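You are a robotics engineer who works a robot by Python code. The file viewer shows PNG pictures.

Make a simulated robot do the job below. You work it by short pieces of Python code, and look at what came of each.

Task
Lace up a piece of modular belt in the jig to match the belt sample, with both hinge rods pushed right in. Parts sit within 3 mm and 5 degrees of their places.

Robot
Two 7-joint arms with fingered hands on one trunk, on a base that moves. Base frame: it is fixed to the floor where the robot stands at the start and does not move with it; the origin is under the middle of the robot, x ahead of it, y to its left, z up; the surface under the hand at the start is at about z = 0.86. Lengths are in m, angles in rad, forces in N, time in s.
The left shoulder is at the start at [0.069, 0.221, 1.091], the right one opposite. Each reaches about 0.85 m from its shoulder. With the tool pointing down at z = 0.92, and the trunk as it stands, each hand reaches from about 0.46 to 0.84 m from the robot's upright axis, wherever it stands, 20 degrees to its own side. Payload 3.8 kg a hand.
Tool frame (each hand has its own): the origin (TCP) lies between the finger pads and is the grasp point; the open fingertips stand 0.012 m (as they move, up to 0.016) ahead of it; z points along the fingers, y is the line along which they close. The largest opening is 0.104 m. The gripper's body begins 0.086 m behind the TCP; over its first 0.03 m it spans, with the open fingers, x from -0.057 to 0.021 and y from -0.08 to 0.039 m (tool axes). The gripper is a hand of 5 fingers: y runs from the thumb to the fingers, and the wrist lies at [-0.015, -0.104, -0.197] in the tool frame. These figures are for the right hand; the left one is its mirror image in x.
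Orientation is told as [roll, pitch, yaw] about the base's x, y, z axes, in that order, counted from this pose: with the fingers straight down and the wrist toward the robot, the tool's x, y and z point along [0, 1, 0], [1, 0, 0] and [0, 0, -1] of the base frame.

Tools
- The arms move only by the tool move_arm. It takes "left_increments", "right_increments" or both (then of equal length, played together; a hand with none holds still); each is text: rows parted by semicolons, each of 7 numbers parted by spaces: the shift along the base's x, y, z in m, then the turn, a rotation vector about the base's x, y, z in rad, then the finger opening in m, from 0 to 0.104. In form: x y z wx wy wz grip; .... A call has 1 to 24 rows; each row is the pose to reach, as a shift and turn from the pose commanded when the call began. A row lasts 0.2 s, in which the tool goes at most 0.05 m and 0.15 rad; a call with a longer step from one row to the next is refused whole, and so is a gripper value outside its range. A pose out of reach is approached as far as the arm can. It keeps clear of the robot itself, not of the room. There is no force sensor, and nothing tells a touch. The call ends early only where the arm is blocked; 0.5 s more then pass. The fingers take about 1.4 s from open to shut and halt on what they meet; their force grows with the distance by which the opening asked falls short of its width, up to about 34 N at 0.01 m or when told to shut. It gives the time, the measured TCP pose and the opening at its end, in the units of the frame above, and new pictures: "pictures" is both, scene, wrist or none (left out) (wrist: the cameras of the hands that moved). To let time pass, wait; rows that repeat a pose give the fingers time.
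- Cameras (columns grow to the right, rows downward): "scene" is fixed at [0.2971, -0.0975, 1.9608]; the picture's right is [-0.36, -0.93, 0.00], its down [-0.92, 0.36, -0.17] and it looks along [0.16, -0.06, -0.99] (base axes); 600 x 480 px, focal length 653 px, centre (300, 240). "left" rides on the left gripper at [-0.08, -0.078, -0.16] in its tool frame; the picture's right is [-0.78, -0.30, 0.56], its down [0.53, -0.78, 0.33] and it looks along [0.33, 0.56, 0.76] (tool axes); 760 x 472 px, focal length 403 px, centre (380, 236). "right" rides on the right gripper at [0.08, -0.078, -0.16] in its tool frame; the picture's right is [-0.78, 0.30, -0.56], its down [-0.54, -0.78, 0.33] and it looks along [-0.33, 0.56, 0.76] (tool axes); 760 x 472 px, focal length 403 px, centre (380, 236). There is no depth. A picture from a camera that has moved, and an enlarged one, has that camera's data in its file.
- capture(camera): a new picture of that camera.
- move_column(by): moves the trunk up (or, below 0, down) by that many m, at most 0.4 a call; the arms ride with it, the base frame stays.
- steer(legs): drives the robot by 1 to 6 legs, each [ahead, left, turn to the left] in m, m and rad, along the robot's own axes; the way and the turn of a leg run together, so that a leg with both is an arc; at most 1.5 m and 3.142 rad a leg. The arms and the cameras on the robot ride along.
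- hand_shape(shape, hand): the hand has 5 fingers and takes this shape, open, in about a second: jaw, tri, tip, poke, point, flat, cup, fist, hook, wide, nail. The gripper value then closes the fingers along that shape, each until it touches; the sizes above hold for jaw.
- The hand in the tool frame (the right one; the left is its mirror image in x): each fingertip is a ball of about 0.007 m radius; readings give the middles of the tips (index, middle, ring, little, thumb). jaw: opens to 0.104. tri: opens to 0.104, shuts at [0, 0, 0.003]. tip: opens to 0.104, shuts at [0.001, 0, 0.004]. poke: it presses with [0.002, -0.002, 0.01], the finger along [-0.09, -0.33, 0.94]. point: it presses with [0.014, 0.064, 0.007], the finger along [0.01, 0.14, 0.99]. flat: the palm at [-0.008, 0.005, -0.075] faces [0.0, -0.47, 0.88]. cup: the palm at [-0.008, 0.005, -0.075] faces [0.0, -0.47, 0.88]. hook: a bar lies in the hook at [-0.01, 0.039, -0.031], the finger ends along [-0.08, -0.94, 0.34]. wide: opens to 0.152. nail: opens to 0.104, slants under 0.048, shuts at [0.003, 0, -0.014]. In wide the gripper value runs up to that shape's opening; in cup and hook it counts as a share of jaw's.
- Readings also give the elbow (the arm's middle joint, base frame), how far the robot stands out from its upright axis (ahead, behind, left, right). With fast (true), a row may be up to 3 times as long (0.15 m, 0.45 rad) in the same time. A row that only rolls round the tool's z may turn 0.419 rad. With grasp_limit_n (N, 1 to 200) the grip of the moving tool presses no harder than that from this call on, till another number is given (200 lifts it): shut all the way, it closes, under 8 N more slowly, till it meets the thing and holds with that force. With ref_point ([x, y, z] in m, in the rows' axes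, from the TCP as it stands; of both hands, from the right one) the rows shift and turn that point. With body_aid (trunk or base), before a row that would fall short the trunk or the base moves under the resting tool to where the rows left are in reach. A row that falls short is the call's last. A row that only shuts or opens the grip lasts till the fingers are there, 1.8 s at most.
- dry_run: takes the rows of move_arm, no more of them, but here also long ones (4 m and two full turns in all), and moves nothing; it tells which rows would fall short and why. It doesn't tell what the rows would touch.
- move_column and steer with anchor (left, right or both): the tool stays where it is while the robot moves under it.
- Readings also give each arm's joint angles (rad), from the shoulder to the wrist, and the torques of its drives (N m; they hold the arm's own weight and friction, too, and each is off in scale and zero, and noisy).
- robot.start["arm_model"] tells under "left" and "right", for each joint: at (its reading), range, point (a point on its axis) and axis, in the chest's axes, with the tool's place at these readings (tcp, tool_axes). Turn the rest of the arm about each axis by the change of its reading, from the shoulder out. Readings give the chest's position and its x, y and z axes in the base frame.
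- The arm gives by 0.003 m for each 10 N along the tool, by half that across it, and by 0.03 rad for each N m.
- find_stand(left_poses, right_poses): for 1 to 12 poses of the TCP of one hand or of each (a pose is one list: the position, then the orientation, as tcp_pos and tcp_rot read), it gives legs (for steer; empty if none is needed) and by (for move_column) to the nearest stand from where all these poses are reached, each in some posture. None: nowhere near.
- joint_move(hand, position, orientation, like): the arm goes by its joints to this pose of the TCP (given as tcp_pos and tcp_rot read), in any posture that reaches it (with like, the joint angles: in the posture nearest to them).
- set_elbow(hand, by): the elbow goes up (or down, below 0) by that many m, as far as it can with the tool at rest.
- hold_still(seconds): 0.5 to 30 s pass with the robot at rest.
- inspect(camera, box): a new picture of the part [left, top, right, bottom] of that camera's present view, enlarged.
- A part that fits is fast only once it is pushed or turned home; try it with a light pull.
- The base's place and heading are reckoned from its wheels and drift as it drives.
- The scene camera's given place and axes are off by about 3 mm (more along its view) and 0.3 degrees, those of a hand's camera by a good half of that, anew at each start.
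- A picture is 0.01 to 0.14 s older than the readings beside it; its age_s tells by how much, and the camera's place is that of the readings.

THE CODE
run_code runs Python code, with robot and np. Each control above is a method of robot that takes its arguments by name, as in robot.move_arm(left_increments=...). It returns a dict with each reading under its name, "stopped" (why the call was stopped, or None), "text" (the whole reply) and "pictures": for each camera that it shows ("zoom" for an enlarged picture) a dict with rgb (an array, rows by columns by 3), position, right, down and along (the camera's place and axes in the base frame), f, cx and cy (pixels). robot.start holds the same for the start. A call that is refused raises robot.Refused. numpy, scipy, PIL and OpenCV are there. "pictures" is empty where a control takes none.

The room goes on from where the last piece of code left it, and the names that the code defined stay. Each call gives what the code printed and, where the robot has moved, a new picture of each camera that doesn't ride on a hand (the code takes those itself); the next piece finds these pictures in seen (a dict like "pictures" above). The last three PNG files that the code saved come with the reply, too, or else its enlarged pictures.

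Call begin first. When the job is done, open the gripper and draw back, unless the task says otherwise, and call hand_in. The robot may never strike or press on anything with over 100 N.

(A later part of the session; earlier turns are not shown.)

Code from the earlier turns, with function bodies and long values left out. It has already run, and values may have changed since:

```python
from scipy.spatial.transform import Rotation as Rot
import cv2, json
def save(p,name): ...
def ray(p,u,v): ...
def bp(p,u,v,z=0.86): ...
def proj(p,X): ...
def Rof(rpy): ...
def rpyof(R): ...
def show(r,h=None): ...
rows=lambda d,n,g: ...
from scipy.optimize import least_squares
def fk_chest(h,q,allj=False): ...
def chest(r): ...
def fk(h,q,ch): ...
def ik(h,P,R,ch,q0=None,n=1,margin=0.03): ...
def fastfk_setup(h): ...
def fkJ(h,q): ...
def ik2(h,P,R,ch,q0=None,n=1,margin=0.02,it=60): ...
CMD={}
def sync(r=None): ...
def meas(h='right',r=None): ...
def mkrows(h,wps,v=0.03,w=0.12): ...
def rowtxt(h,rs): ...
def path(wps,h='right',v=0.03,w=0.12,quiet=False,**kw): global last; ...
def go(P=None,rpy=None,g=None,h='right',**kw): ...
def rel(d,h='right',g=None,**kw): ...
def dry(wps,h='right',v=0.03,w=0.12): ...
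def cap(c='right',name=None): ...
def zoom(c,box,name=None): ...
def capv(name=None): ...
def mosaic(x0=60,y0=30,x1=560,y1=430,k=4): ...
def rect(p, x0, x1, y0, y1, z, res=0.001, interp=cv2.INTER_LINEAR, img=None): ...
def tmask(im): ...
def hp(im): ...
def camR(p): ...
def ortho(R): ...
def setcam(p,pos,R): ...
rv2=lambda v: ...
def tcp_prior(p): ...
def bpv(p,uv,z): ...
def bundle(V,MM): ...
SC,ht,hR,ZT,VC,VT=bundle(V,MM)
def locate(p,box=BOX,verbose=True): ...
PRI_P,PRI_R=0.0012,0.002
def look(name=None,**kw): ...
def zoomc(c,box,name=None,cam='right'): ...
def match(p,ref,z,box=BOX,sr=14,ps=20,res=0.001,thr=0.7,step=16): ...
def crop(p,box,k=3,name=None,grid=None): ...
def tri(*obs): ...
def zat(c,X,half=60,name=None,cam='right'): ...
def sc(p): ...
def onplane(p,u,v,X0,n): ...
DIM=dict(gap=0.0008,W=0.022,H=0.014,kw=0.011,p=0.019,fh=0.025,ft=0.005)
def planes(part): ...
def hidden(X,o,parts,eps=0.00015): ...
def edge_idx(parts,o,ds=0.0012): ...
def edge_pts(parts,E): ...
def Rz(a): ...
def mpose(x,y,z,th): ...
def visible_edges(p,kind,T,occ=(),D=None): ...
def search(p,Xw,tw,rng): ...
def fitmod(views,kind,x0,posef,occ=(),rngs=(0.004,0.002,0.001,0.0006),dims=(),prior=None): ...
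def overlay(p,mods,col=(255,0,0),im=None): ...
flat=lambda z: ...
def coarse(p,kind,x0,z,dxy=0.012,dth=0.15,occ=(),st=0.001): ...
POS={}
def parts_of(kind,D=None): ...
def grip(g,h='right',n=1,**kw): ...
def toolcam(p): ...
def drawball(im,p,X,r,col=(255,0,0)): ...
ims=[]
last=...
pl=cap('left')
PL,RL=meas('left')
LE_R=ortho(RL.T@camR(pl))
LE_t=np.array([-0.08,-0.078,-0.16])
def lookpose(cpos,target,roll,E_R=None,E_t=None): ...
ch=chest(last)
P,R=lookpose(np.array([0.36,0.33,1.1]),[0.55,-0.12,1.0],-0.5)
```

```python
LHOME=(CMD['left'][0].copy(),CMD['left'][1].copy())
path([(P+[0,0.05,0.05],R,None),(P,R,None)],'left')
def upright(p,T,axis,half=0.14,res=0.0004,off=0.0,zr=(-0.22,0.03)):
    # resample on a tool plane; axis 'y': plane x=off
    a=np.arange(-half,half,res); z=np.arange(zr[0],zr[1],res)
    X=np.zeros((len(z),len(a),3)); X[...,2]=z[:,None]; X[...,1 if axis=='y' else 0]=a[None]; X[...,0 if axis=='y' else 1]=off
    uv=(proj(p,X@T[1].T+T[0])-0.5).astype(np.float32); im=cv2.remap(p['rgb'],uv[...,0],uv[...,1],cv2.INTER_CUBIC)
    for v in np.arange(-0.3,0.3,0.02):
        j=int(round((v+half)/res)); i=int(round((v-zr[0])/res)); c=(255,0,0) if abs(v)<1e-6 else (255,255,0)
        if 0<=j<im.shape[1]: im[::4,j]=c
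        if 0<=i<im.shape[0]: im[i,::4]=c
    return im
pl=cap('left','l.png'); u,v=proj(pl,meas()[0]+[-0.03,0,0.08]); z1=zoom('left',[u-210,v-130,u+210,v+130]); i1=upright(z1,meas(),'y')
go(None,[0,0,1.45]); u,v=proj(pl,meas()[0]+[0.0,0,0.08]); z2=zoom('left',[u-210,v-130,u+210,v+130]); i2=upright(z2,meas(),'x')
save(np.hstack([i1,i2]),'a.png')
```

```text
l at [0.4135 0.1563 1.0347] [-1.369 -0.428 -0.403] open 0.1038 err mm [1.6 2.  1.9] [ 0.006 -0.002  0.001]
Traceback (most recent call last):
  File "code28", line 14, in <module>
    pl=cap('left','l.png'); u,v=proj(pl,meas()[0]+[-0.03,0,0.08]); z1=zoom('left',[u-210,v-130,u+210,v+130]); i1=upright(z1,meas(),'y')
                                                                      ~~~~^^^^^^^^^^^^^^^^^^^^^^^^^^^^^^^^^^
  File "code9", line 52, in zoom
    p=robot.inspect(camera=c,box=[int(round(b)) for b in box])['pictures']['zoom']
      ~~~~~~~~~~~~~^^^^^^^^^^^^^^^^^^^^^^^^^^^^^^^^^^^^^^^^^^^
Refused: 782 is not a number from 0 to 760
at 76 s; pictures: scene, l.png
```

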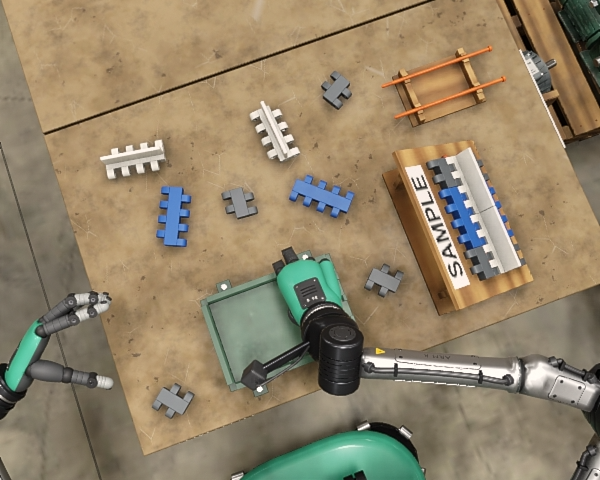

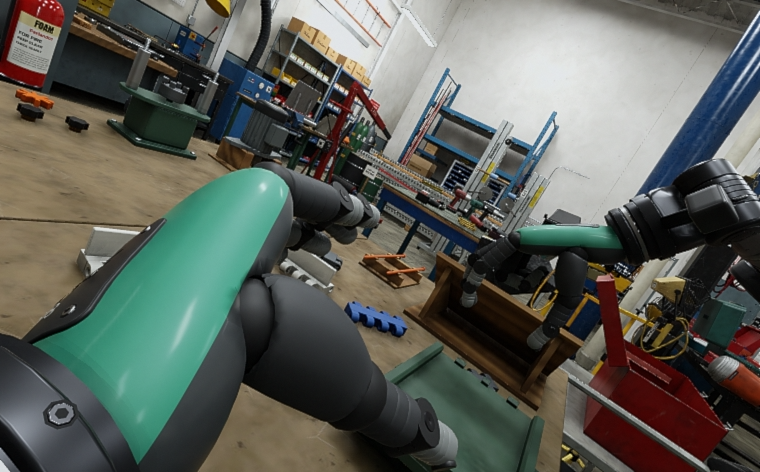

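```python
z1=zoom('left',[400,140,760,364]); i1=upright(z1,meas(),'y')
go(None,[0,0,-1.4]); z2=zoom('left',[400,140,760,364]); i2=upright(z2,meas(),'x',off=0.0)
save(np.hstack([i1,i2]),'a.png')
```

```text
r at [ 0.38   -0.1209  1.0013] [-0.003  0.008 -1.401] open 0.0646 err mm [ 0.  -0.9  1.3] [ 0.007  0.004 -0.001]
at 79 s; pictures: scene, a.png
```

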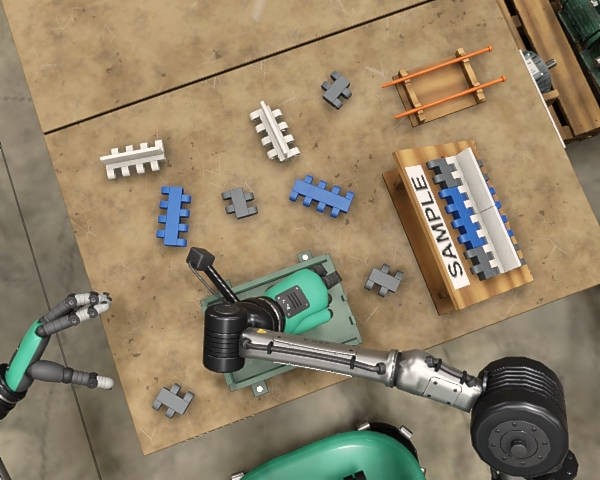

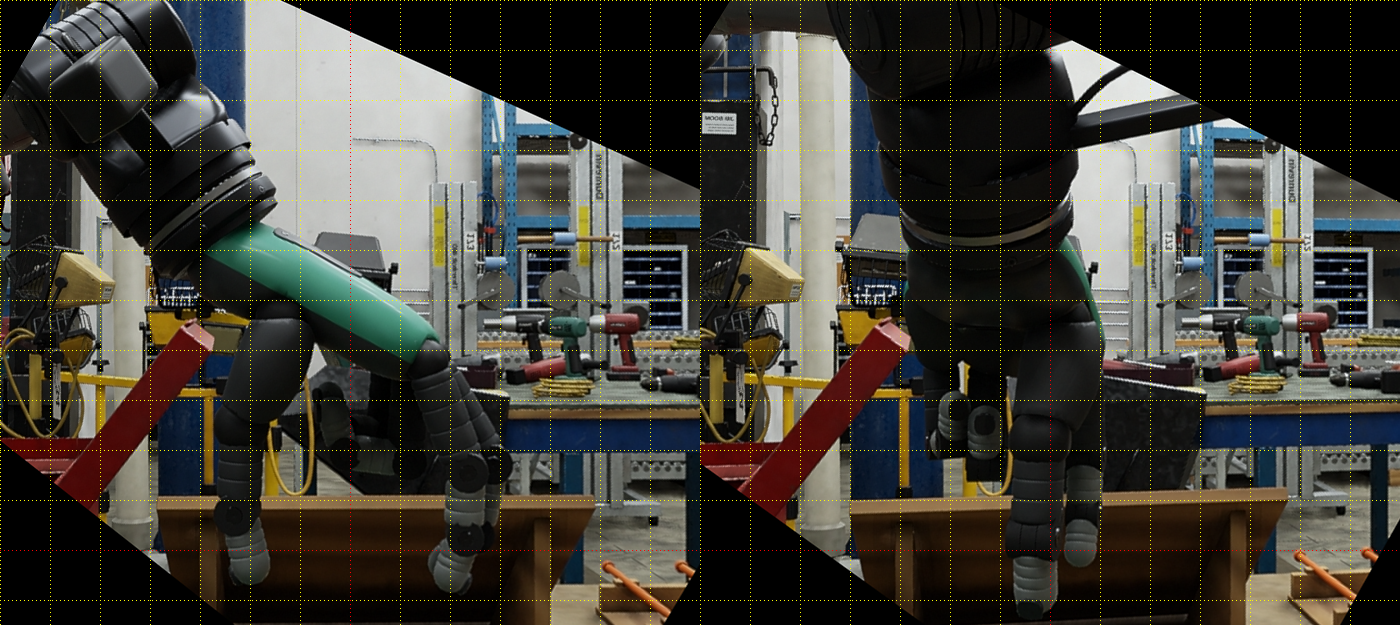

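```python
path([(CMD['left'][0]+[0,0.1,0.08],None,None),(np.array([0.28,0.42,1.13]),LHOME[1],None)],'left')
JC=np.array([0.36047,-0.0858,0.9006]); JY=-0.0197; JR=Rz(JY)
def J(x,y,z=0): return JC+JR@np.array([x,y,z])
def toJ(X): return JR.T@(np.asarray(X)-JC)
OFF=[np.zeros(3),np.eye(3)]   # world = OFF[1]@robot+OFF[0]
def handmask(c,T,w,tips=None):
    H,W=c['rgb'].shape[:2]; m=np.ones((H,W),np.uint8); d=(w-0.064)/2
    ch=[[(0,-39.5-d*1e3,3,9),(-1,-44-d*.85e3,-14,11.5),(-3,-44-d*.5e3,-50,13),(0,-30,-80,20),(-10,-40,-110,30)]]
    for x in(9,-9): ch.append([(x,39+d*1e3,4,8),(x,47+d*.9e3,-6,9.5),(x,49+d*.6e3,-32,10.5),(x,33,-75,12),(-10,-20,-105,30)])
    for cc in ch:
        cc=np.array(cc)/1e3
        for a,b in zip(cc[:-1],cc[1:]):
            for s in np.linspace(0,1,10):
                q=a+(b-a)*s; X=T[1]@q[:3]+T[0]; dep=(X-c['position'])@c['along']; u,v=proj(c,X)
                cv2.circle(m,(int(u),int(v)),int(q[3]*c['f']/dep*1.05),0,-1)
    return m
def locate(p,box=(0.18,0.85,-0.62,0.2),verbose=True,srs=(10,4)):
    P,R=tcp_prior(p); P=OFF[1]@P+OFF[0]; R=OFF[1]@R; c=setcam(p,P+R@ht,R@hR); T=(P,R)
    cp=c['position']+c['along']*0.15; box=(max(box[0],round(cp[0]-0.33,3)),min(box[1],round(cp[0]+0.33,3)),max(box[2],round(cp[1]-0.33,3)),min(box[3],round(cp[1]+0.33,3)))
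    for it,sr in enumerate(srs):
        m=match(c,SC,ZT,box=box,sr=sr,step=12,ps=15)
        if len(m)<5: print('few matches',len(m)); c['true']=T; return c,T
        X=bpv(SC,m[:,2:4],ZT)
        def f(d):
            R2=rv2(d[3:])@R; cc=setcam(p,P+d[:3]+R2@ht,R2@hR)
            return np.r_[d[:3]/PRI_P,d[3:]/PRI_R,(proj(cc,X)-m[:,:2]).ravel()/0.3]
        s=least_squares(f,np.zeros(6),loss='cauchy' if it else 'soft_l1',x_scale=0.001); d=s.x; R2=rv2(d[3:])@R; c=setcam(p,P+d[:3]+R2@ht,R2@hR)
    T=(P+d[:3],R2); c['true']=T; sd=np.sqrt(np.diag(np.linalg.inv(s.jac.T@s.jac)))
    if verbose: print(' loc n',len(m),'med',round(float(np.median(np.abs(s.fun[6:]))*0.3),2),'d',(d*1e3).round(1),'sd',(sd[:3]*1e3).round(2))
    return c,T
TRUE=None
def look(name=None,**kw):
    global TRUE
    c,T=locate(capv(name),**kw); TRUE=(T,(CMD['right'][0].copy(),CMD['right'][1].copy())); return c
def w2c(P,R):
    """command that brings the tool to world pose P,R, from the last look"""
    (Pt,Rt),(Pc,Rc)=TRUE
    return Pc+OFF[1].T@(np.asarray(P)-Pt),ortho(OFF[1].T@(R@Rt.T)@OFF[1]@Rc)
def w2r(P,R): return OFF[1].T@(np.asarray(P)-OFF[0]),OFF[1].T@R
def err(P,R,T=None):
    T=T or TRUE[0]; return ((T[0]-P)*1e3).round(2),(Rot.from_matrix(T[1]@R.T).as_rotvec()*1e3).round(1)
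def zmod(c,X,half=130,name=None):
    z=zat(c,X,half,name); z.pop('g',None); z['mask']=handmask(z,c['true'],last['right_opening']); return z
def pickpose(n,flip=False,zc=None):
    x,y,th=POS[n]; yaw=(th-np.pi/2+np.pi/2)%np.pi-np.pi/2
    if flip: yaw+=np.pi if yaw<0 else -np.pi
    R=Rof([0,0,yaw]); P=np.array([x,y,ZT+0.00735+0.003+0.0036])-0.00635*R[:,0]
    return P,R
Pg,Rg=pickpose('g3'); print(Pg,rpyof(Rg))
path([(Pg+[0,0.04,0.12],Rg,0.066),(Pg+[0,0.025,0.05],None,None),(Pg+[0,0.015,0.03],None,None)],v=0.02)
c=look('r.png'); z=zmod(c,[*POS['g3'][:2],0.87]); x,e,k=fitmod([z],'g',POS['g3'],flat(ZT),rngs=(0.002,0.001,0.0006)); print(x,POS['g3'],e,k)
im=overlay(z,[('g',flat(ZT)(x))]); im[z['mask']==0]//=2; save(im,'a.png')
```

```text
l at [0.2787 0.4207 1.1321] [-0.003  0.002  0.   ] open 0.1038 err mm [-1.3  0.7  2.1] [-0.     0.     0.001]
[ 0.35871323 -0.27286242  0.87382438] [ 0.          0.         -0.82726332]
r at [ 0.3584 -0.2586  0.9046] [-0.008  0.004 -0.832] open 0.0649 err mm [-0.3 -0.7  0.8] [-0.002  0.009 -0.005]
 loc n 55 med 0.07 d [-0.4  0.1  0.2 -0.2 -0.3 -0.8] sd [0.08 0.12 0.22]
[ 0.36333609 -0.26856978  0.74246579] [ 0.36338734 -0.26856416  0.743533  ] 0.07396432530650007 310
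at 86 s; pictures: scene, r.png, a.png
```

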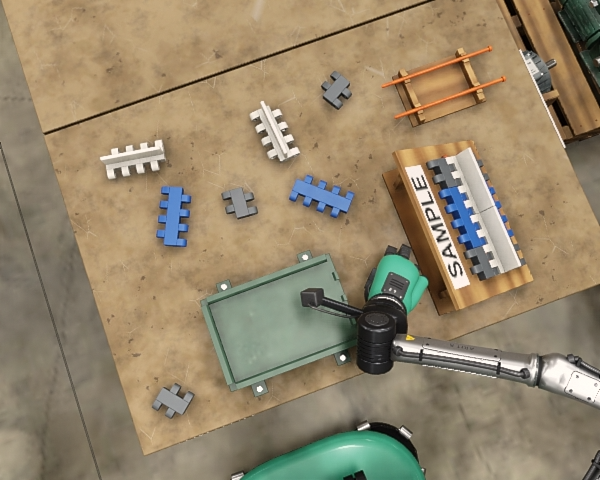

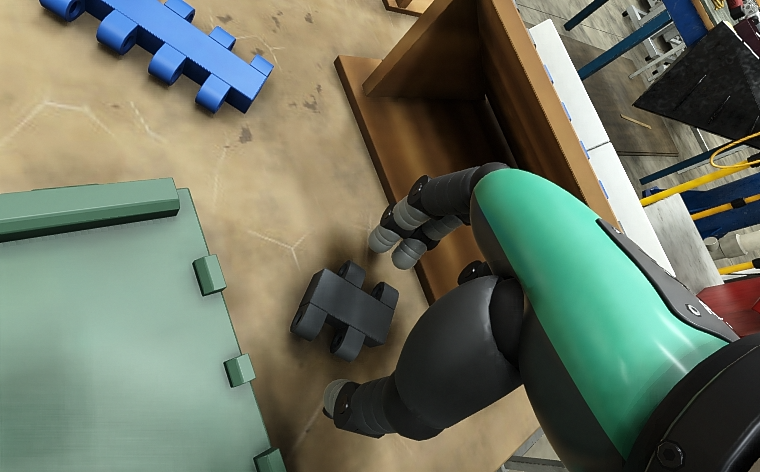

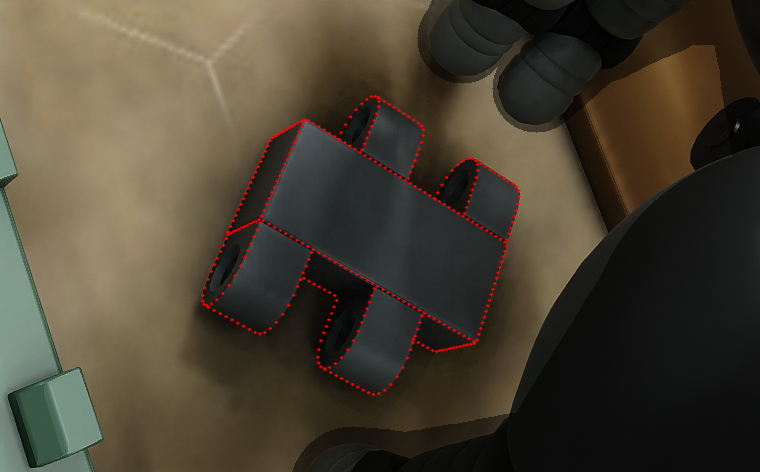

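```python
def servo(P,R,tol=0.0004,n=2,v=0.008,g=None):
    for i in range(n):
        go(*w2c(P,R),g,v=v,quiet=True); c=look(verbose=False); e=err(P,R)
        if np.abs(e[0]).max()<tol*1e3: break
    print(' servo',i,'err',*e); return c
path([(*w2c(Pg+[0,0.004,0.018],Rg),None),(*w2c(Pg+[0,0,0.012],Rg),None)],v=0.008); c=look(); print(err(Pg,Rg))
c=servo(Pg,Rg,v=0.005)
z=zmod(c,[*POS['g3'][:2],0.87],name='a.png'); save(c,'r.png')
```

```text
r at [ 0.3614 -0.2731  0.8849] [ 0.006  0.003 -0.821] open 0.0649 err mm [ 2.1 -0.4 -0.1] [0.004 0.007 0.002]
 loc n 52 med 0.14 d [-1.7 -0.3  0.1  2.7 -0.2 -0.1] sd [0.1  0.13 0.28]
(array([ 1.27, -0.52, 11.84]), array([ 9.4, -3.3,  5.7]))
 servo 1 err [-1.11  0.96 -0.44] [-1.  -0.4 -3.1]
at 89 s; pictures: scene, a.png, r.png
```

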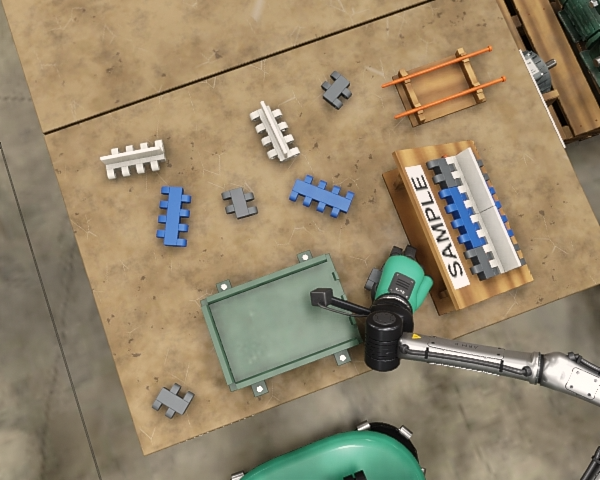

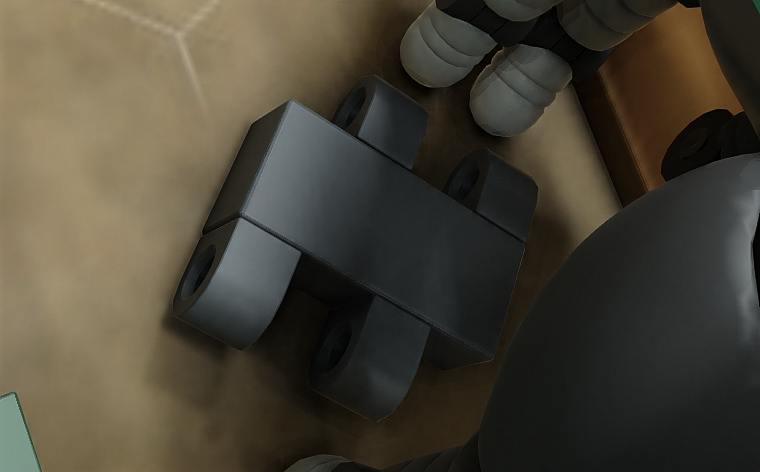

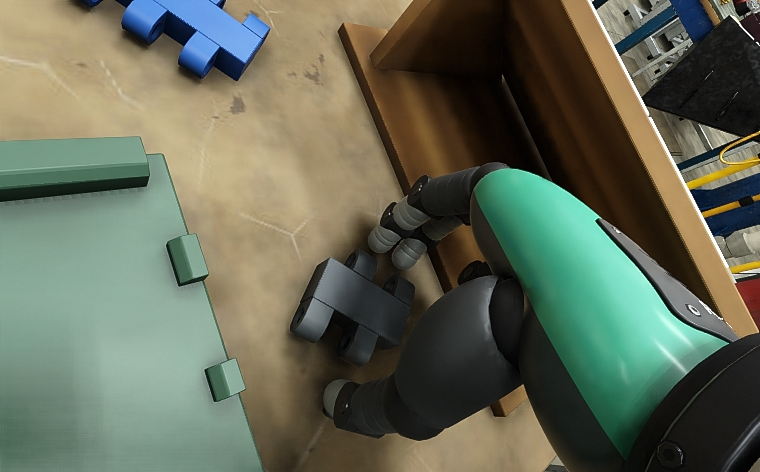

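```python
for i in range(3):
    c0=CMD['right'][0].copy(); t0=TRUE[0][0].copy()
    go(*w2c(Pg,Rg),v=0.005,quiet=True); c=look(verbose=False); print('cmd step',((CMD['right'][0]-c0)*1e3).round(2),'true step',((TRUE[0][0]-t0)*1e3).round(2),*err(Pg,Rg))
    last=robot.hold_still(seconds=0.6); c=look(verbose=False); print('   after wait',*err(Pg,Rg))
```

```text
cmd step [ 1.11 -0.96  0.44] true step [ 0.85 -1.27  0.84] [-0.26 -0.32  0.4 ] [-1.5  0.4  1.5]
   after wait [-0.38 -0.24  0.49] [-1.3  0.1  5.4]
cmd step [ 0.38  0.24 -0.49] true step [ 1.24 -0.85 -0.85] [ 0.86 -1.09 -0.36] [-0.8 -1.1 -2.8]
   after wait [ 0.8  -0.81 -0.23] [-0.4 -0.9 -2.6]
cmd step [-0.8   0.81  0.23] true step [-1.85  1.1   0.95] [-1.05  0.29  0.72] [-1.  -0.4 -3.2]
   after wait [-0.89  0.06  0.61] [-0.5 -0.6 -2.9]
at 92 s; pictures: scene
```

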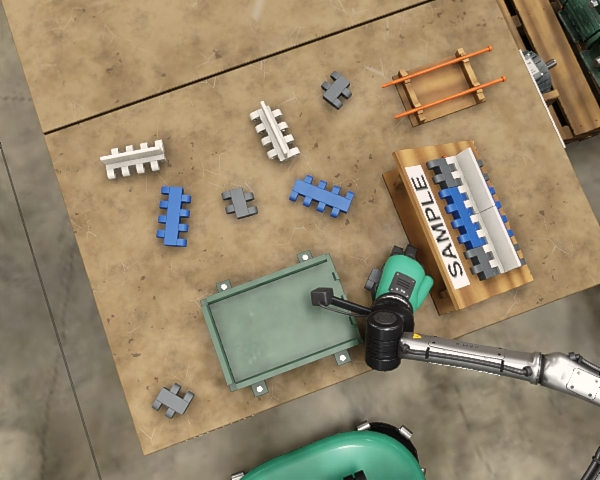

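```python
def mul(A,B): return A[0]+A[1]@B[0],A[1]@B[1]
def inv(A): return -A[1].T@A[0],A[1].T
def inhand(kind,Tm0,name='a.png',half=150,rngs=(0.003,0.002,0.001,0.0006)):
    p=toolcam(cap('right')); u,v=proj(p,Tm0[0]+Tm0[1]@[0,0,0.008]); hh=half*472/760; u=np.clip(u-(15 if kind!='g' else 0),half,760-half); v=np.clip(v,hh,472-hh)
    z=toolcam(zoom('right',[u-half,v-hh,u+half,v+hh])); z['mask']=handmask(z,(np.zeros(3),np.eye(3)),last['right_opening'])
    pf=lambda x:(Tm0[0]+x[:3],Tm0[1]@rv2(x[3:]))
    x,e,k=fitmod([z],kind,np.zeros(6),pf,rngs=rngs,prior=[0.002,0.002,0.001,0.05,0.05,0.05]); Tm=pf(x)
    print(' inhand d',(x*1e3).round(1),'res',round(e,2),k,'pos',(Tm[0]*1e3).round(1)); save(overlay(z,[(kind,Tm)]),name); return Tm
Tm0=mul(inv((Pg,Rg)),flat(ZT)(POS['g3']))
r=grip(0.0,grasp_limit_n=7); print(r['right_opening'],(np.array(r['right_fingertips'])*1e3).round(1).tolist(),r['time'])
path([(CMD['right'][0]+[0,0.002,0.012],None,None),(CMD['right'][0]+[0,0.015,0.035],None,None)],v=0.006)
TM=inhand('g',Tm0); print(last['right_opening'])
```

```text
0.0459 [[8.5, 29.1, 4.4], [-8.1, 29.0, 4.8], [-24.3, -6.1, -64.0], [-36.3, -6.7, -68.4], [-0.3, -32.9, 2.6]] 94.3
r at [ 0.3581 -0.2575  0.9087] [ 0.    -0.001 -0.83 ] open 0.0457 err mm [ 0.1 -0.4  0.5] [ 0.003  0.003 -0.005]
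 inhand d [ 0.3 -1.9  1.5 -4.4  8.8  5.3] res 0.05 271 pos [ 6.7 -1.9 15.4]
0.0457
at 96 s; pictures: scene, a.png
```

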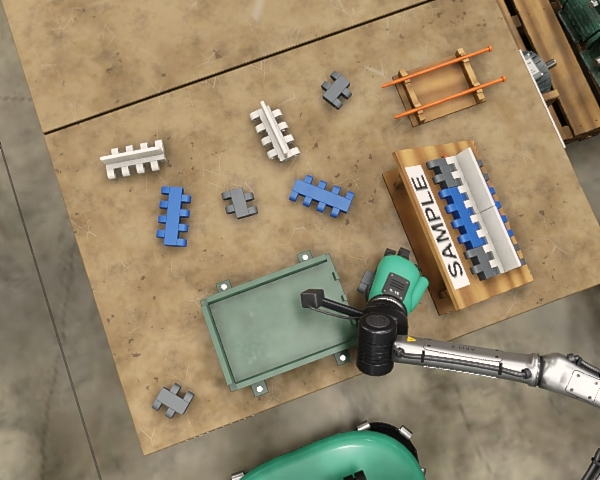

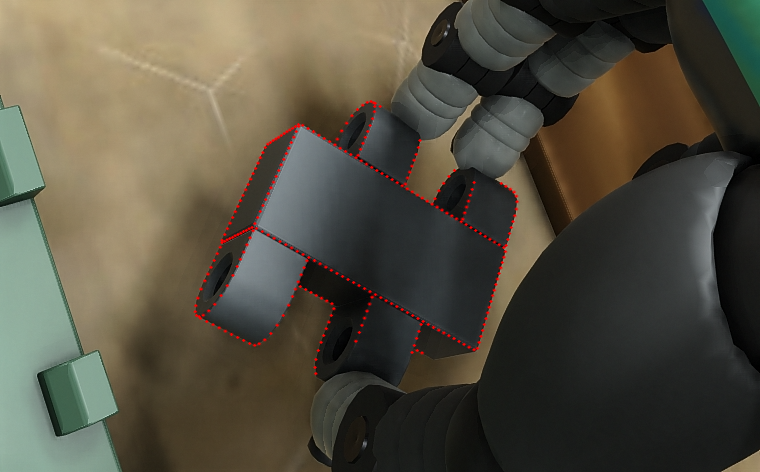

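```python
def placepose(TM,xj,yj,tips=None,clear=0.001,dz=0.0003,verbose=True):
    """tool pose that rests the inner knuckles on the floor with the wall-side fingertips above the wall"""
    tips=np.array(last['right_fingertips'])[[0,1,4]] if tips is None else tips; s=np.sign(xj); r=DIM['H']/2
    th=np.pi/2 if TM[1][0,0]>0 else -np.pi/2
    for phi in np.arange(0,0.3,0.005):
        piv=np.array([xj-s*DIM['p'],0,r]); Ry=rv2([0,-s*phi,0]); Tj=(piv+Ry@(np.array([xj,yj,0])-piv)+[0,0,dz],Ry@Rz(th))
        Tt=mul(Tj,inv(TM)); tp=tips@Tt[1].T+Tt[0]; wall=tp[:2,2].min()-0.007 if s>0 else tp[2,2]-0.0078
        if wall>=0.010+clear: break
    if verbose: print(' tilt',round(phi,3),'tips in jig',(tp*1e3).round(1).tolist())
    return mul((JC,JR),Tt)
def modJ(T):
    """module pose in the jig: mm, and tilt/yaw in mrad"""
    Tj=mul(inv((JC,JR)),T); R=Tj[1]@Rz(-np.pi/2 if Tj[1][1,0]>0 else np.pi/2)
    return (Tj[0]*1e3).round(2),(Rot.from_matrix(R).as_rotvec()*1e3).round(1)
Pp,Rp=placepose(TM,0.0376,0.0759); print(Pp,rpyof(Rp))
path([(CMD['right'][0]+[0,0.02,0.055],None,None),(Pp+[0,-0.02,0.06],Rp,None),(Pp+[0,-0.003,0.022],None,None)],v=0.02,w=0.08)
c=look('r.png'); TM=inhand('g',TM); print(modJ(mul(c['true'],TM)))
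```

```text
tilt 0.15 tips in jig [[67.6, 77.5, 18.7], [67.5, 60.9, 18.1], [6.0, 69.0, 11.4]]
[ 0.39995851 -0.01748522  0.91931918] [ 0.00954096 -0.14561715 -0.0250495 ]
r at [ 0.3997 -0.022   0.9418] [ 0.009 -0.143 -0.028] open 0.0454 err mm [-0.3 -1.5  0.5] [-0.     0.003 -0.003]
 loc n 258 med 0.05 d [-0.5  0.9 -0.2 -0.5  1.8  1.3] sd [0.04 0.05 0.13]
 inhand d [ 0.2 -0.1 -0.2 -5.3 -6.6  0.7] res 0.09 261 pos [ 6.9 -2.1 15.2]
(array([38.54, 72.65, 25.5 ]), array([   6. , -150.9,    0.1]))
at 100 s; pictures: scene, r.png, a.png
```

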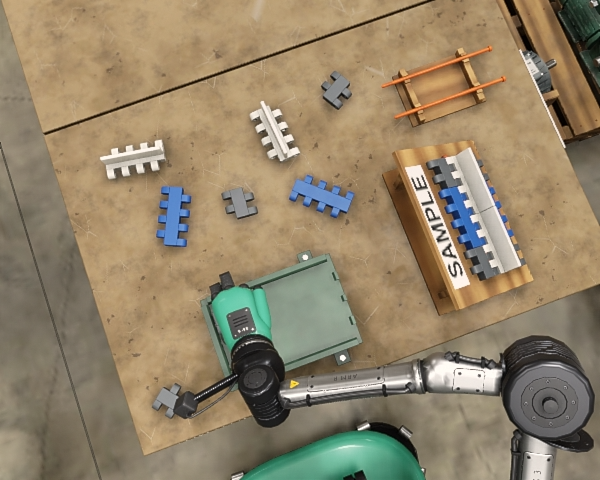

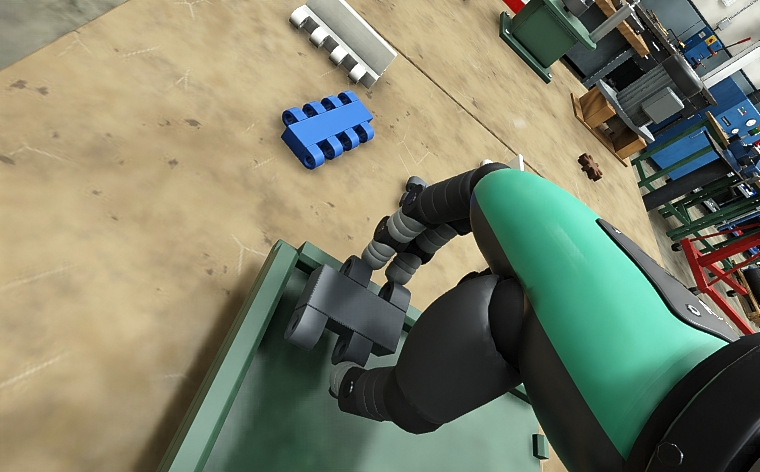

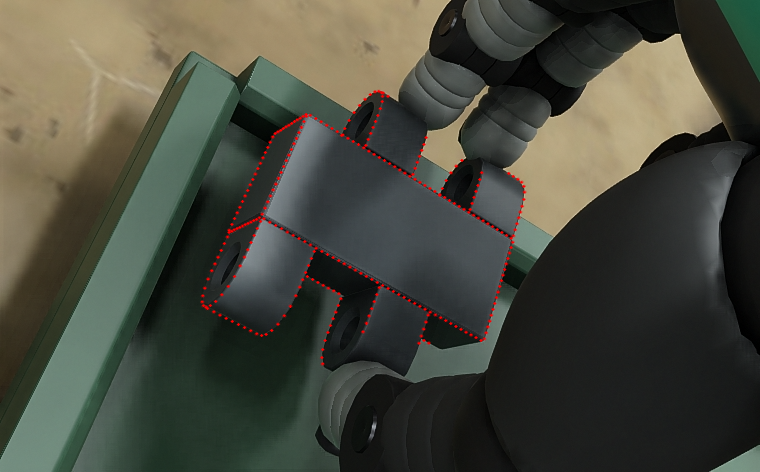

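```python
def jigover(p,im=None):
    im=p['rgb'].copy() if im is None else im; a,b=0.0651,0.1022
    L=[((-a,b,0),(a,b,0)),((a,b,0),(a,-b,0)),((-a,b,0),(-a,-b,0)),((-a,-b,0),(a,-b,0)),((a+.012,b,.01),(a+.012,-b,.01)),((-a-.012,b,.01),(-a-.012,-b,.01)),((-a,b+.012,.013),(a,b+.012,.013)),((a+.003,b,.01),(a+.003,-b,.01)),((-a,b+.003,.013),(a,b+.003,.013))]
    for A,B in L:
        for s in np.linspace(0,1,70):
            u,v=proj(p,J(*(np.array(A)*(1-s)+np.array(B)*s)))
            if abs(u)<3000 and abs(v)<3000: cv2.circle(im,(int((u-0.5)*16),int((v-0.5)*16)),14,(255,255,0),-1,cv2.LINE_AA,4)
    return im
def servo(P,R,tol=(0.6,0.5,0.6),n=4,v=0.006,gain=0.6,rtol=12,quiet=False):
    for i in range(n):
        Pc,Rc=w2c(P,R)
        if i>0: Pc=CMD['right'][0]+gain*(Pc-CMD['right'][0]); Rc=rv2(gain*Rot.from_matrix(Rc@CMD['right'][1].T).as_rotvec())@CMD['right'][1]
        go(Pc,Rc,v=v,w=0.06,quiet=True); c=look(verbose=False); e=err(P,R)
        if (np.abs(e[0])<tol).all() and np.abs(e[1]).max()<rtol: break
    if not quiet: print(' servo',i,'err',*e)
    return c
Pp,Rp=placepose(TM,0.0376,0.0759)
c=servo(Pp+[-0.001,-0.001,0.006],Rp,n=2)
z=zmod(c,J(0.038,0.08,0.007),170); save(jigover(z,overlay(z,[('g',mul(c['true'],TM))])),'a.png'); print(modJ(mul(c['true'],TM)))
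```

```text
tilt 0.155 tips in jig [[67.8, 77.3, 18.6], [67.7, 60.7, 18.1], [6.1, 68.9, 11.3]]
 servo 1 err [ 0.23 -0.17  0.37] [-4.1 -0.4  1.2]
(array([37.76, 74.65,  9.67]), array([  -4. , -155.5,    1.5]))
at 102 s; pictures: scene, a.png
```

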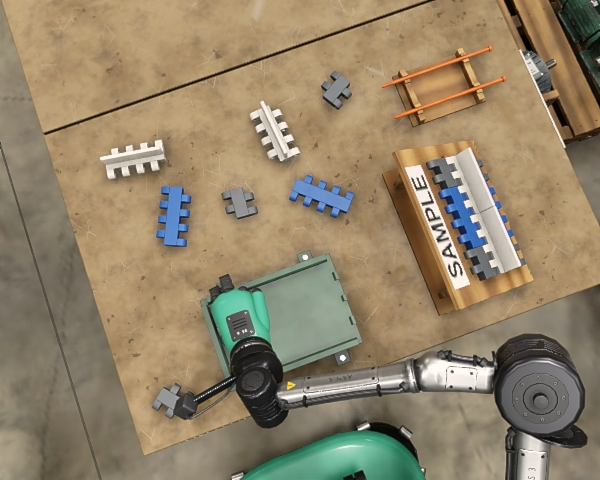

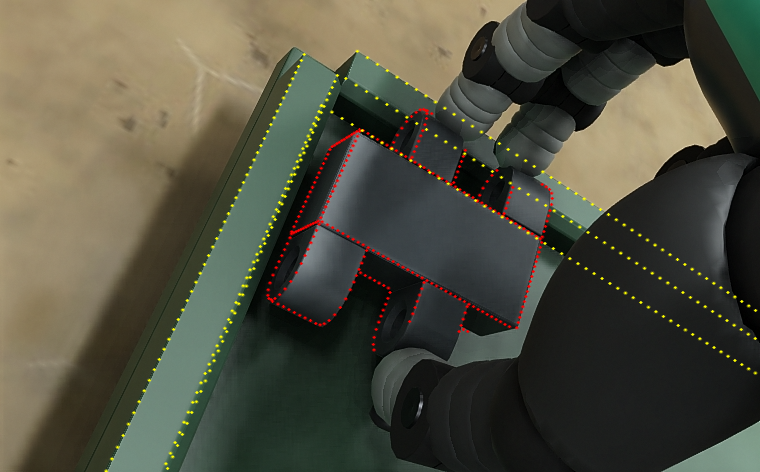

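```python
c=servo(Pp,Rp,n=4,tol=(0.7,0.4,0.6)); print(modJ(mul(c['true'],TM)))
grip(0.054); grip(0.062)
rel([0,0,0.03],v=0.008)
INJ={}
def jpose(x): return mul((JC,JR),mpose(x[0],x[1],0,np.pi/2+x[2]))
def measj(n,x0=None,c=None,name='a.png',half=170,search_=True):
    c=c or look(verbose=False); x0=INJ[n] if x0 is None else x0; z=zmod(c,J(x0[0],x0[1],0.007),half); occ=[(k[0],jpose(v)) for k,v in INJ.items() if k!=n]
    x,e,k=fitmod([z],n[0],x0,jpose,occ=occ,rngs=(0.003,0.002,0.001,0.0006)); INJ[n]=x; print(' in jig',n,(x*1e3).round(2),'res',round(e,2),k)
    if name: save(overlay(z,[(k[0],jpose(v)) for k,v in INJ.items()]),name)
    return x
measj('g3',[0.0381,0.076,0]);
```

```text
servo 0 err [ 0.36  0.26 -0.45] [ 4.6 -2.7  0.8]
(array([38.9 , 76.24,  2.91]), array([   4.7, -157.6,    0.4]))
r at [ 0.4005 -0.0176  0.9501] [ 0.008 -0.15  -0.026] open 0.0632 err mm [ 0.6 -0.2  1.6] [-0.002 -0.001  0.001]
 in jig g3 [37.99 76.67 -6.17] res 0.1 260
at 106 s; pictures: scene, a.png
```

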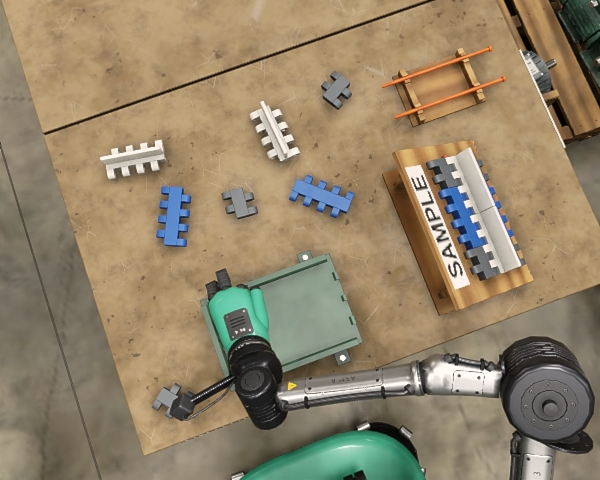

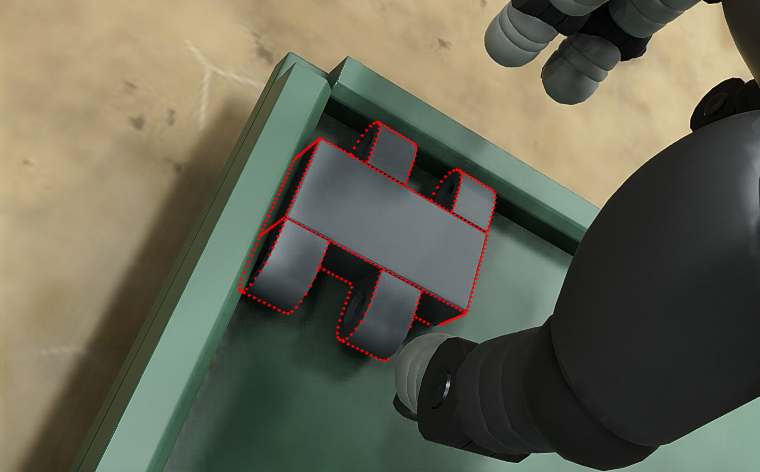

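```python
def hover(n,flip=False,via=None,zsafe=0.965):
    global Pg,Rg
    Pg,Rg=pickpose(n,flip); P0=CMD['right'][0]; Pr,Rr=w2r(Pg,Rg)
    wps=[([P0[0],P0[1],max(P0[2],zsafe)],None,None)]+(via or [])+[([Pr[0],Pr[1],zsafe],Rr,0.066),(Pr+[0,0,0.025],None,None)]
    path(wps,v=0.025,w=0.1)
    c=look(); z=zmod(c,[*POS[n][:2],0.87],160); x,e,k=fitmod([z],n[0],POS[n],flat(ZT),rngs=(0.002,0.001,0.0006)); print(' moved',((x-POS[n])*1e3).round(2),round(e,2),k)
    assert np.abs(x-POS[n])[:2].max()<0.0015 and e<0.25
    POS[n]=x; Pg,Rg=pickpose(n,flip)
def pick(n):
    global TM
    tol=np.abs(Rg[:,0])*0+0.8
    c=servo(Pg,Rg,n=4,tol=(0.8,0.8,0.7)); e=Rg.T@(c['true'][0]-Pg); assert abs(e[0])<0.0013 and abs(e[2])<0.0013,e
    Tm0=mul(inv((Pg,Rg)),flat(ZT)(POS[n])); Tm0=(Tm0[0]+[0,-0.0015,0.001],Tm0[1])
    r=grip(0.0,grasp_limit_n=7); rel([0,0,0.03],v=0.006); TM=inhand(n[0],Tm0,half=150 if n[0]=='g' else 190); print(last['right_opening'],(np.array(last['right_fingertips'])[[0,1,4]]*1e3).round(1).tolist())
hover('b1'); pick('b1')
```

```text
r at [ 0.5308 -0.2279  0.9001] [-0.006  0.    -0.758] open 0.0676 err mm [-0.7  1.9  1.3] [-0.004  0.004 -0.   ]
 loc n 140 med 0.07 d [-1.1 -0.8 -0.8  2.   0.6 -1. ] sd [0.05 0.05 0.14]
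 moved [-0.08  0.18 -3.56] 0.06 459
 servo 0 err [ 0.57 -0.58  0.46] [5.7 3.5 2.7]
r at [ 0.5313 -0.2297  0.9041] [ 0.002  0.005 -0.759] open 0.046 err mm [-0.7  0.1  0.5] [0.003 0.007 0.001]
 inhand d [  0.3  -1.8  -0.6 -11.5 -11.   -6.5] res 0.06 361 pos [ 6.7 -3.3 14.3]
0.046 [[8.5, 27.7, 4.1], [-7.7, 27.9, 4.0], [0.4, -35.1, 3.2]]
at 114 s; pictures: scene, a.png
```

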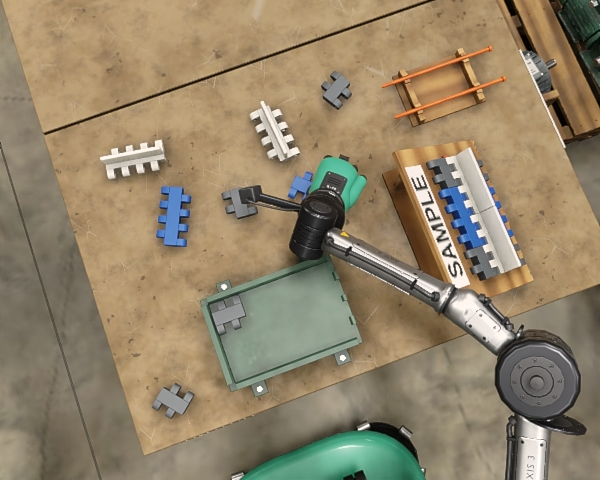

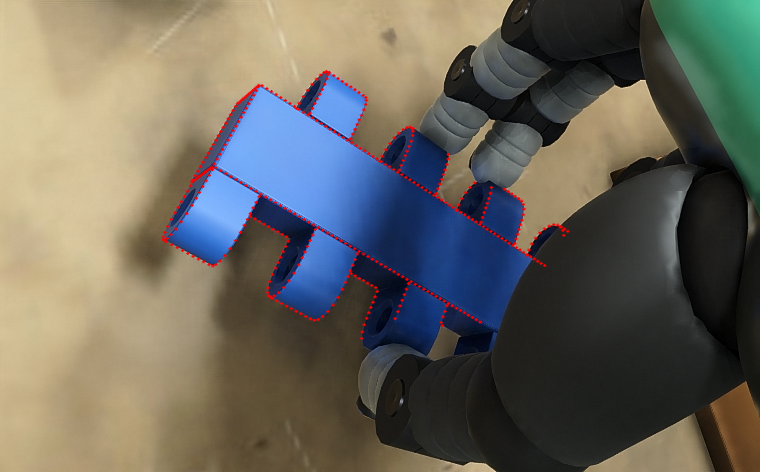

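```python
def carry(n,xj,yj,dy=-0.003,zsafe=0.97):
    global TM,Pp,Rp
    Pp,Rp=placepose(TM,xj,yj,verbose=False); Pr,Rr=w2r(Pp,Rp); P0=CMD['right'][0]
    path([([P0[0],P0[1],max(zsafe,P0[2])],None,None),([Pr[0],Pr[1]+dy,zsafe],Rr,None),(Pr+[0,dy,0.024],None,None)],v=0.02,w=0.08)
    c=look(); TM=inhand(n[0],TM,half=150 if n[0]=='g' else 190); Pp,Rp=placepose(TM,xj,yj); print(' module',modJ(mul(c['true'],TM)))
def setdown(n,xj,yj,dy=-0.002):
    s=np.sign(xj)
    c=servo(Pp+[-s*0.001,dy,0.017],Rp,n=2,tol=(1,0.8,1.5)); 
    c=servo(Pp+[-s*0.001,dy*0.6,0.004],Rp,n=1)
    c=servo(Pp,Rp,n=6,tol=(0.8,0.4,0.7)); mj=modJ(mul(c['true'],TM)); print(' module',mj)
    assert abs(mj[0][1]-yj*1e3)<1.0
    grip(0.054); grip(0.062); rel([0,0,0.03],v=0.008); measj(n,[s*0.0381,yj,0],half=170 if n[0]=='g' else 220)
carry('b1',0.0376,0.0); setdown('b1',0.0376,0.0)
```

```text
r at [ 0.399  -0.0955  0.9418] [-0.017 -0.142 -0.012] open 0.046 err mm [-1.   0.6 -0.9] [-0.005  0.007  0.   ]
 loc n 141 med 0.04 d [ 0.5 -0.   0.5  0.5  0.  -1.4] sd [0.07 0.11 0.17]
 inhand d [ 0.2 -0.2 -0.1 -5.5 -1.   1.5] res 0.07 385 pos [ 6.8 -3.4 14.3]
 tilt 0.165 tips in jig [[67.8, 2.0, 18.1], [68.1, -14.2, 18.5], [6.5, -7.0, 9.8]]
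 module (array([38.55, -2.27, 27.55]), array([  -2.8, -159.1,    1.2]))
 servo 0 err [-0.05 -0.21  0.26] [ 2.7 -5.3  0.2]
 servo 0 err [-0.31  0.44 -0.65] [-1.4  5.5  0.4]
 servo 0 err [ 0.56 -0.12  0.26] [-1.5  5.3  0.2]
 module (array([39.03, -0.14,  3.79]), array([  -1.6, -159.7,    0.4]))
r at [ 0.4001 -0.0945  0.9498] [-0.018 -0.151 -0.013] open 0.0604 err mm [-0.2 -0.4  0.7] [-0.007  0.004  0.001]
 in jig b1 [38.28 -0.16 -0.58] res 0.1 399
at 124 s; pictures: scene, a.png
```

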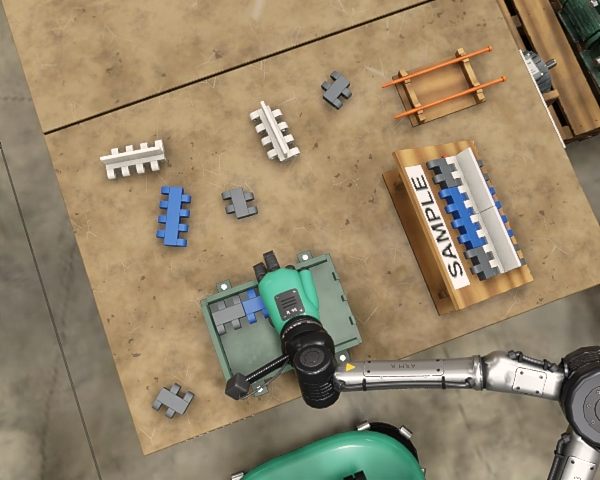

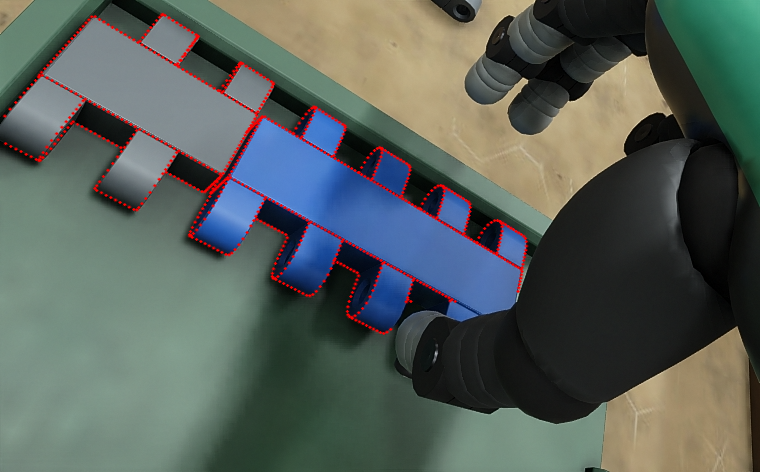

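```python
Pg,Rg=pickpose('g4'); dry([(CMD['right'][0]+[0,0,0.02],None,None),(Pg+[0,0,0.09],Rg,None),(Pg,Rg,None)])
hover('g4'); pick('g4')
```

```text
every row is in reach
right fingertips at the last pose, as now bent (base frame): [[0.332, 0.098, 0.87], [0.318, 0.087, 0.87], [0.278, 0.112, 0.931], [0.269, 0.106, 0.937], [0.277, 0.152, 0.872]]
r at [0.3002 0.1204 0.9005] [-0.005  0.002 -0.895] open 0.0647 err mm [-1.2 -1.6  1.7] [-0.002  0.005 -0.002]
 loc n 156 med 0.06 d [-0.4  0.4 -0.1  1.5 -1.9 -1.1] sd [0.04 0.06 0.18]
 moved [ 0.2  0.  -0.8] 0.06 329
 servo 3 err [-0.42  0.29 -0.43] [-2.9 -5.3 -3. ]
r at [0.3    0.1211 0.9053] [-0.002 -0.005 -0.898] open 0.0452 err mm [-0.4 -0.7  0.9] [-0.005  0.003 -0.006]
 inhand d [-0.2  0.1  0.4 -6.4 11.3  9.7] res 0.06 261 pos [ 6.2 -1.4 15.4]
0.0452 [[8.8, 30.1, 3.9], [-7.9, 30.4, 3.8], [-0.1, -32.6, 2.5]]
at 134 s; pictures: scene, a.png
```

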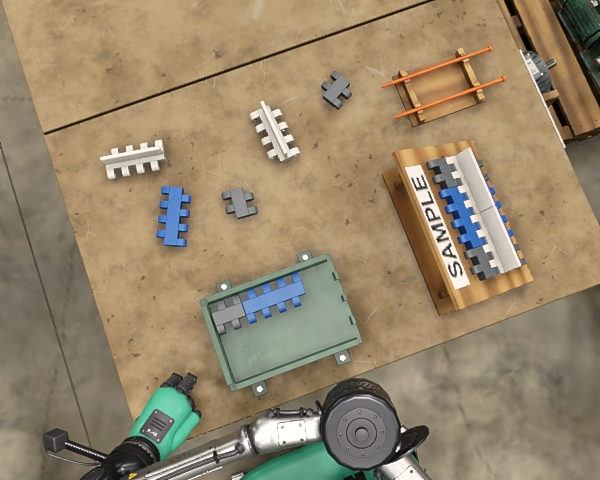

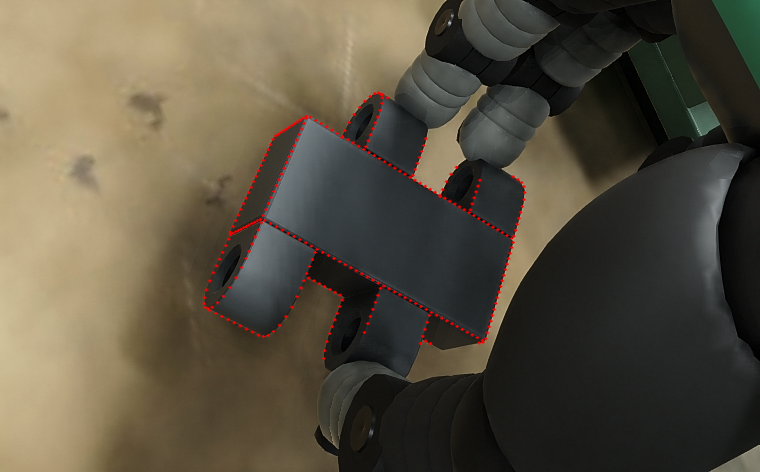

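```python
print(last['right_elbow'])
carry('g4',0.0376,-0.0762); setdown('g4',0.0376,-0.0762,dy=-0.0013)
print(last['right_elbow'])
```

```text
[0.1948, -0.1332, 1.128]
r at [ 0.3958 -0.1717  0.9446] [ 0.012 -0.119 -0.028] open 0.0452 err mm [-0.9  0.4  1.8] [-0.     0.005  0.001]
 loc n 140 med 0.09 d [-0.2  0.3 -0.6 -0.6  0.5 -0.8] sd [0.09 0.11 0.18]
 inhand d [-0.  -0.2 -0.3  0.6 -8.5  9.7] res 0.07 267 pos [ 6.2 -1.6 15.1]
 tilt 0.14 tips in jig [[67.4, -74.1, 18.0], [68.4, -90.9, 18.4], [7.4, -82.6, 11.1]]
 module (array([ 38.3 , -78.46,  27.97]), array([   6.8, -123.3,   10.2]))
 servo 0 err [ 0.24 -0.21  0.56] [ 0.9 -0.3 -1.2]
 servo 0 err [ 0.77 -0.57 -0.81] [-0.3 -0.9 -0.5]
 servo 0 err [-0.15  0.08  0.06] [-0.9 -1.7 -0.4]
 module (array([ 38.32, -76.14,   3.08]), array([  -0.9, -141.7,   -0.3]))
r at [ 0.3951 -0.1683  0.9491] [ 0.004 -0.135 -0.039] open 0.0618 err mm [-0.5  0.6  1. ] [-0.002  0.004 -0.002]
 in jig g4 [ 37.1  -76.06 -16.17] res 0.08 252
[0.0855, -0.4581, 1.156]
at 145 s; pictures: scene, a.png
```

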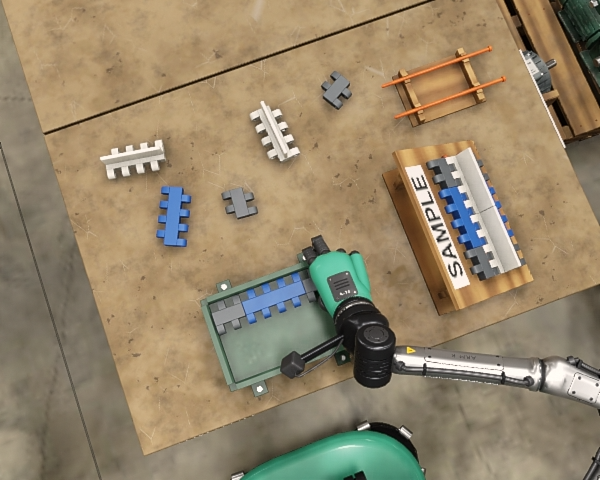

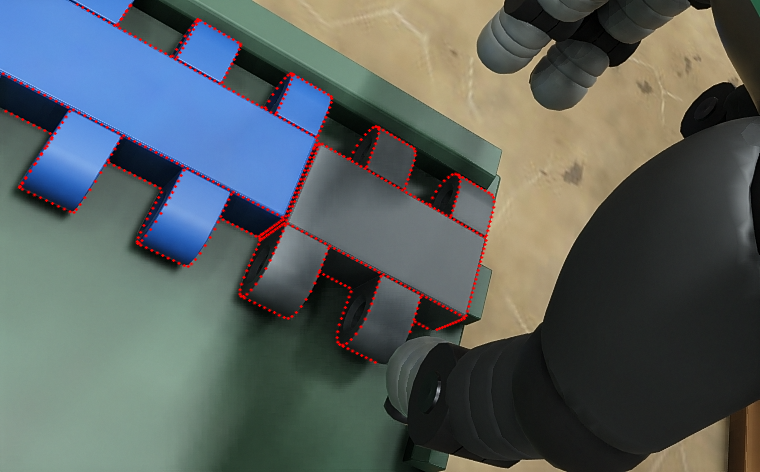

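```python
ch=chest(last); bx=last['robot x, y, heading'][0]; qn=last['right_joint angles']
def reach(P,R,x,y=0,c=None,m=0.08):
    c=c or ch; e,q=ik2('right',P,R,(c[0]+[x-bx,y,0],c[1]),q0=qn,n=3,it=40,margin=m); return e<1e-3,q
xs=[-0.25,-0.2,-0.15,-0.1,-0.05,0,0.03]; print(xs)
tg={n:pickpose(n) for n in('g2','b2','g1','w1','w2')}; tg['w2f']=pickpose('w2',True); tg['g2f']=pickpose('g2',True)
for y in(-0.17,-0.09,-0.01): tg[f'near{y}']=(np.array([0.32,y,0.92]),Rof([0,0.14,0]))
tg['rod1']=(np.array([0.68,-0.45,0.9]),Rof([0,0,0])); tg['rod2']=(np.array([0.62,-0.45,0.9]),Rof([0,0,0])); tg['ins']=(np.array([0.337,-0.26,0.91]),Rof([0,0,0]))
for n,(P,R) in tg.items():
    print(f'{n:10s}',''.join('#' if reach(P,R,x)[0] and reach(P+[0,0,0.08],R,x)[0] else '.' for x in xs),round(rpyof(R)[2],2))
```

```text
[-0.25, -0.2, -0.15, -0.1, -0.05, 0, 0.03]
g2         ...#### 1.47
b2         ...#### 1.13
g1         .....## 0.5
w1         .....## -0.18
w2         .....## -1.52
w2f        ......# 1.62
g2f        ....### -1.67
near-0.17  ####... 0.0
near-0.09  ####... 0.0
near-0.01  #####.. 0.0
rod1       ....### 0.0
rod2       ...#### 0.0
ins        ####... 0.0
at 145 s; pictures: none, as the robot has not moved
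```

```python
def drive(xto,yto=None):
    global last,PRI_P,PRI_R
    x,y,h=last['robot x, y, heading']; assert CMD['right'][0][2]>0.96
    last=robot.steer(legs=[[xto-x,0 if yto is None else yto-y,0]]); assert not last['stopped'],last['stopped']
    last=robot.hold_still(seconds=0.6); sync()
    PRI_P,PRI_R=0.005,0.006; p=capv(); c,T=locate(p,srs=(14,4)); PRI_P,PRI_R=0.0012,0.002
    P,R=tcp_prior(p); yaw=Rot.from_matrix(T[1]@R.T).as_rotvec()[2]; OFF[1]=Rz(yaw); OFF[0]=T[0]-OFF[1]@P; OFF[0][2]=0
    print(' base',last['robot x, y, heading'],'OFF',(OFF[0]*1e3).round(1),round(yaw*1e3,1),'at tcp',((T[0]-P)*1e3).round(1))
path([(CMD['right'][0]+[0,0,0.03],None,None),([0.42,-0.12,0.99],Rof([0,0,0.3]),None)])
drive(-0.06)
hover('g2')
```

```text
r at [ 0.4207 -0.1208  0.9927] [0.    0.004 0.303] open 0.0618 err mm [ 0.7 -0.8  2.7] [-0.001  0.004  0.003]
 loc n 268 med 0.06 d [ 1.4  1.1 -0.1 -0.3  0.8  2.4] sd [0.05 0.06 0.09]
 base [-0.0575, -0.0013, -0.001] OFF [ 1.2 -0.1  0. ] 2.4 at tcp [ 1.4  1.1 -0.1]
r at [ 0.5811 -0.0932  0.896 ] [-0.003  0.     1.469] open 0.0665 err mm [ 0.5 -1.6 -2.8] [-0.    -0.003  0.002]
 loc n 204 med 0.09 d [-0.  -0.   0.6 -0.1  0.7 -1. ] sd [0.03 0.04 0.14]
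 moved [0.19 0.08 2.71] 0.06 315
at 153 s; pictures: scene, 239_zoom.png
```

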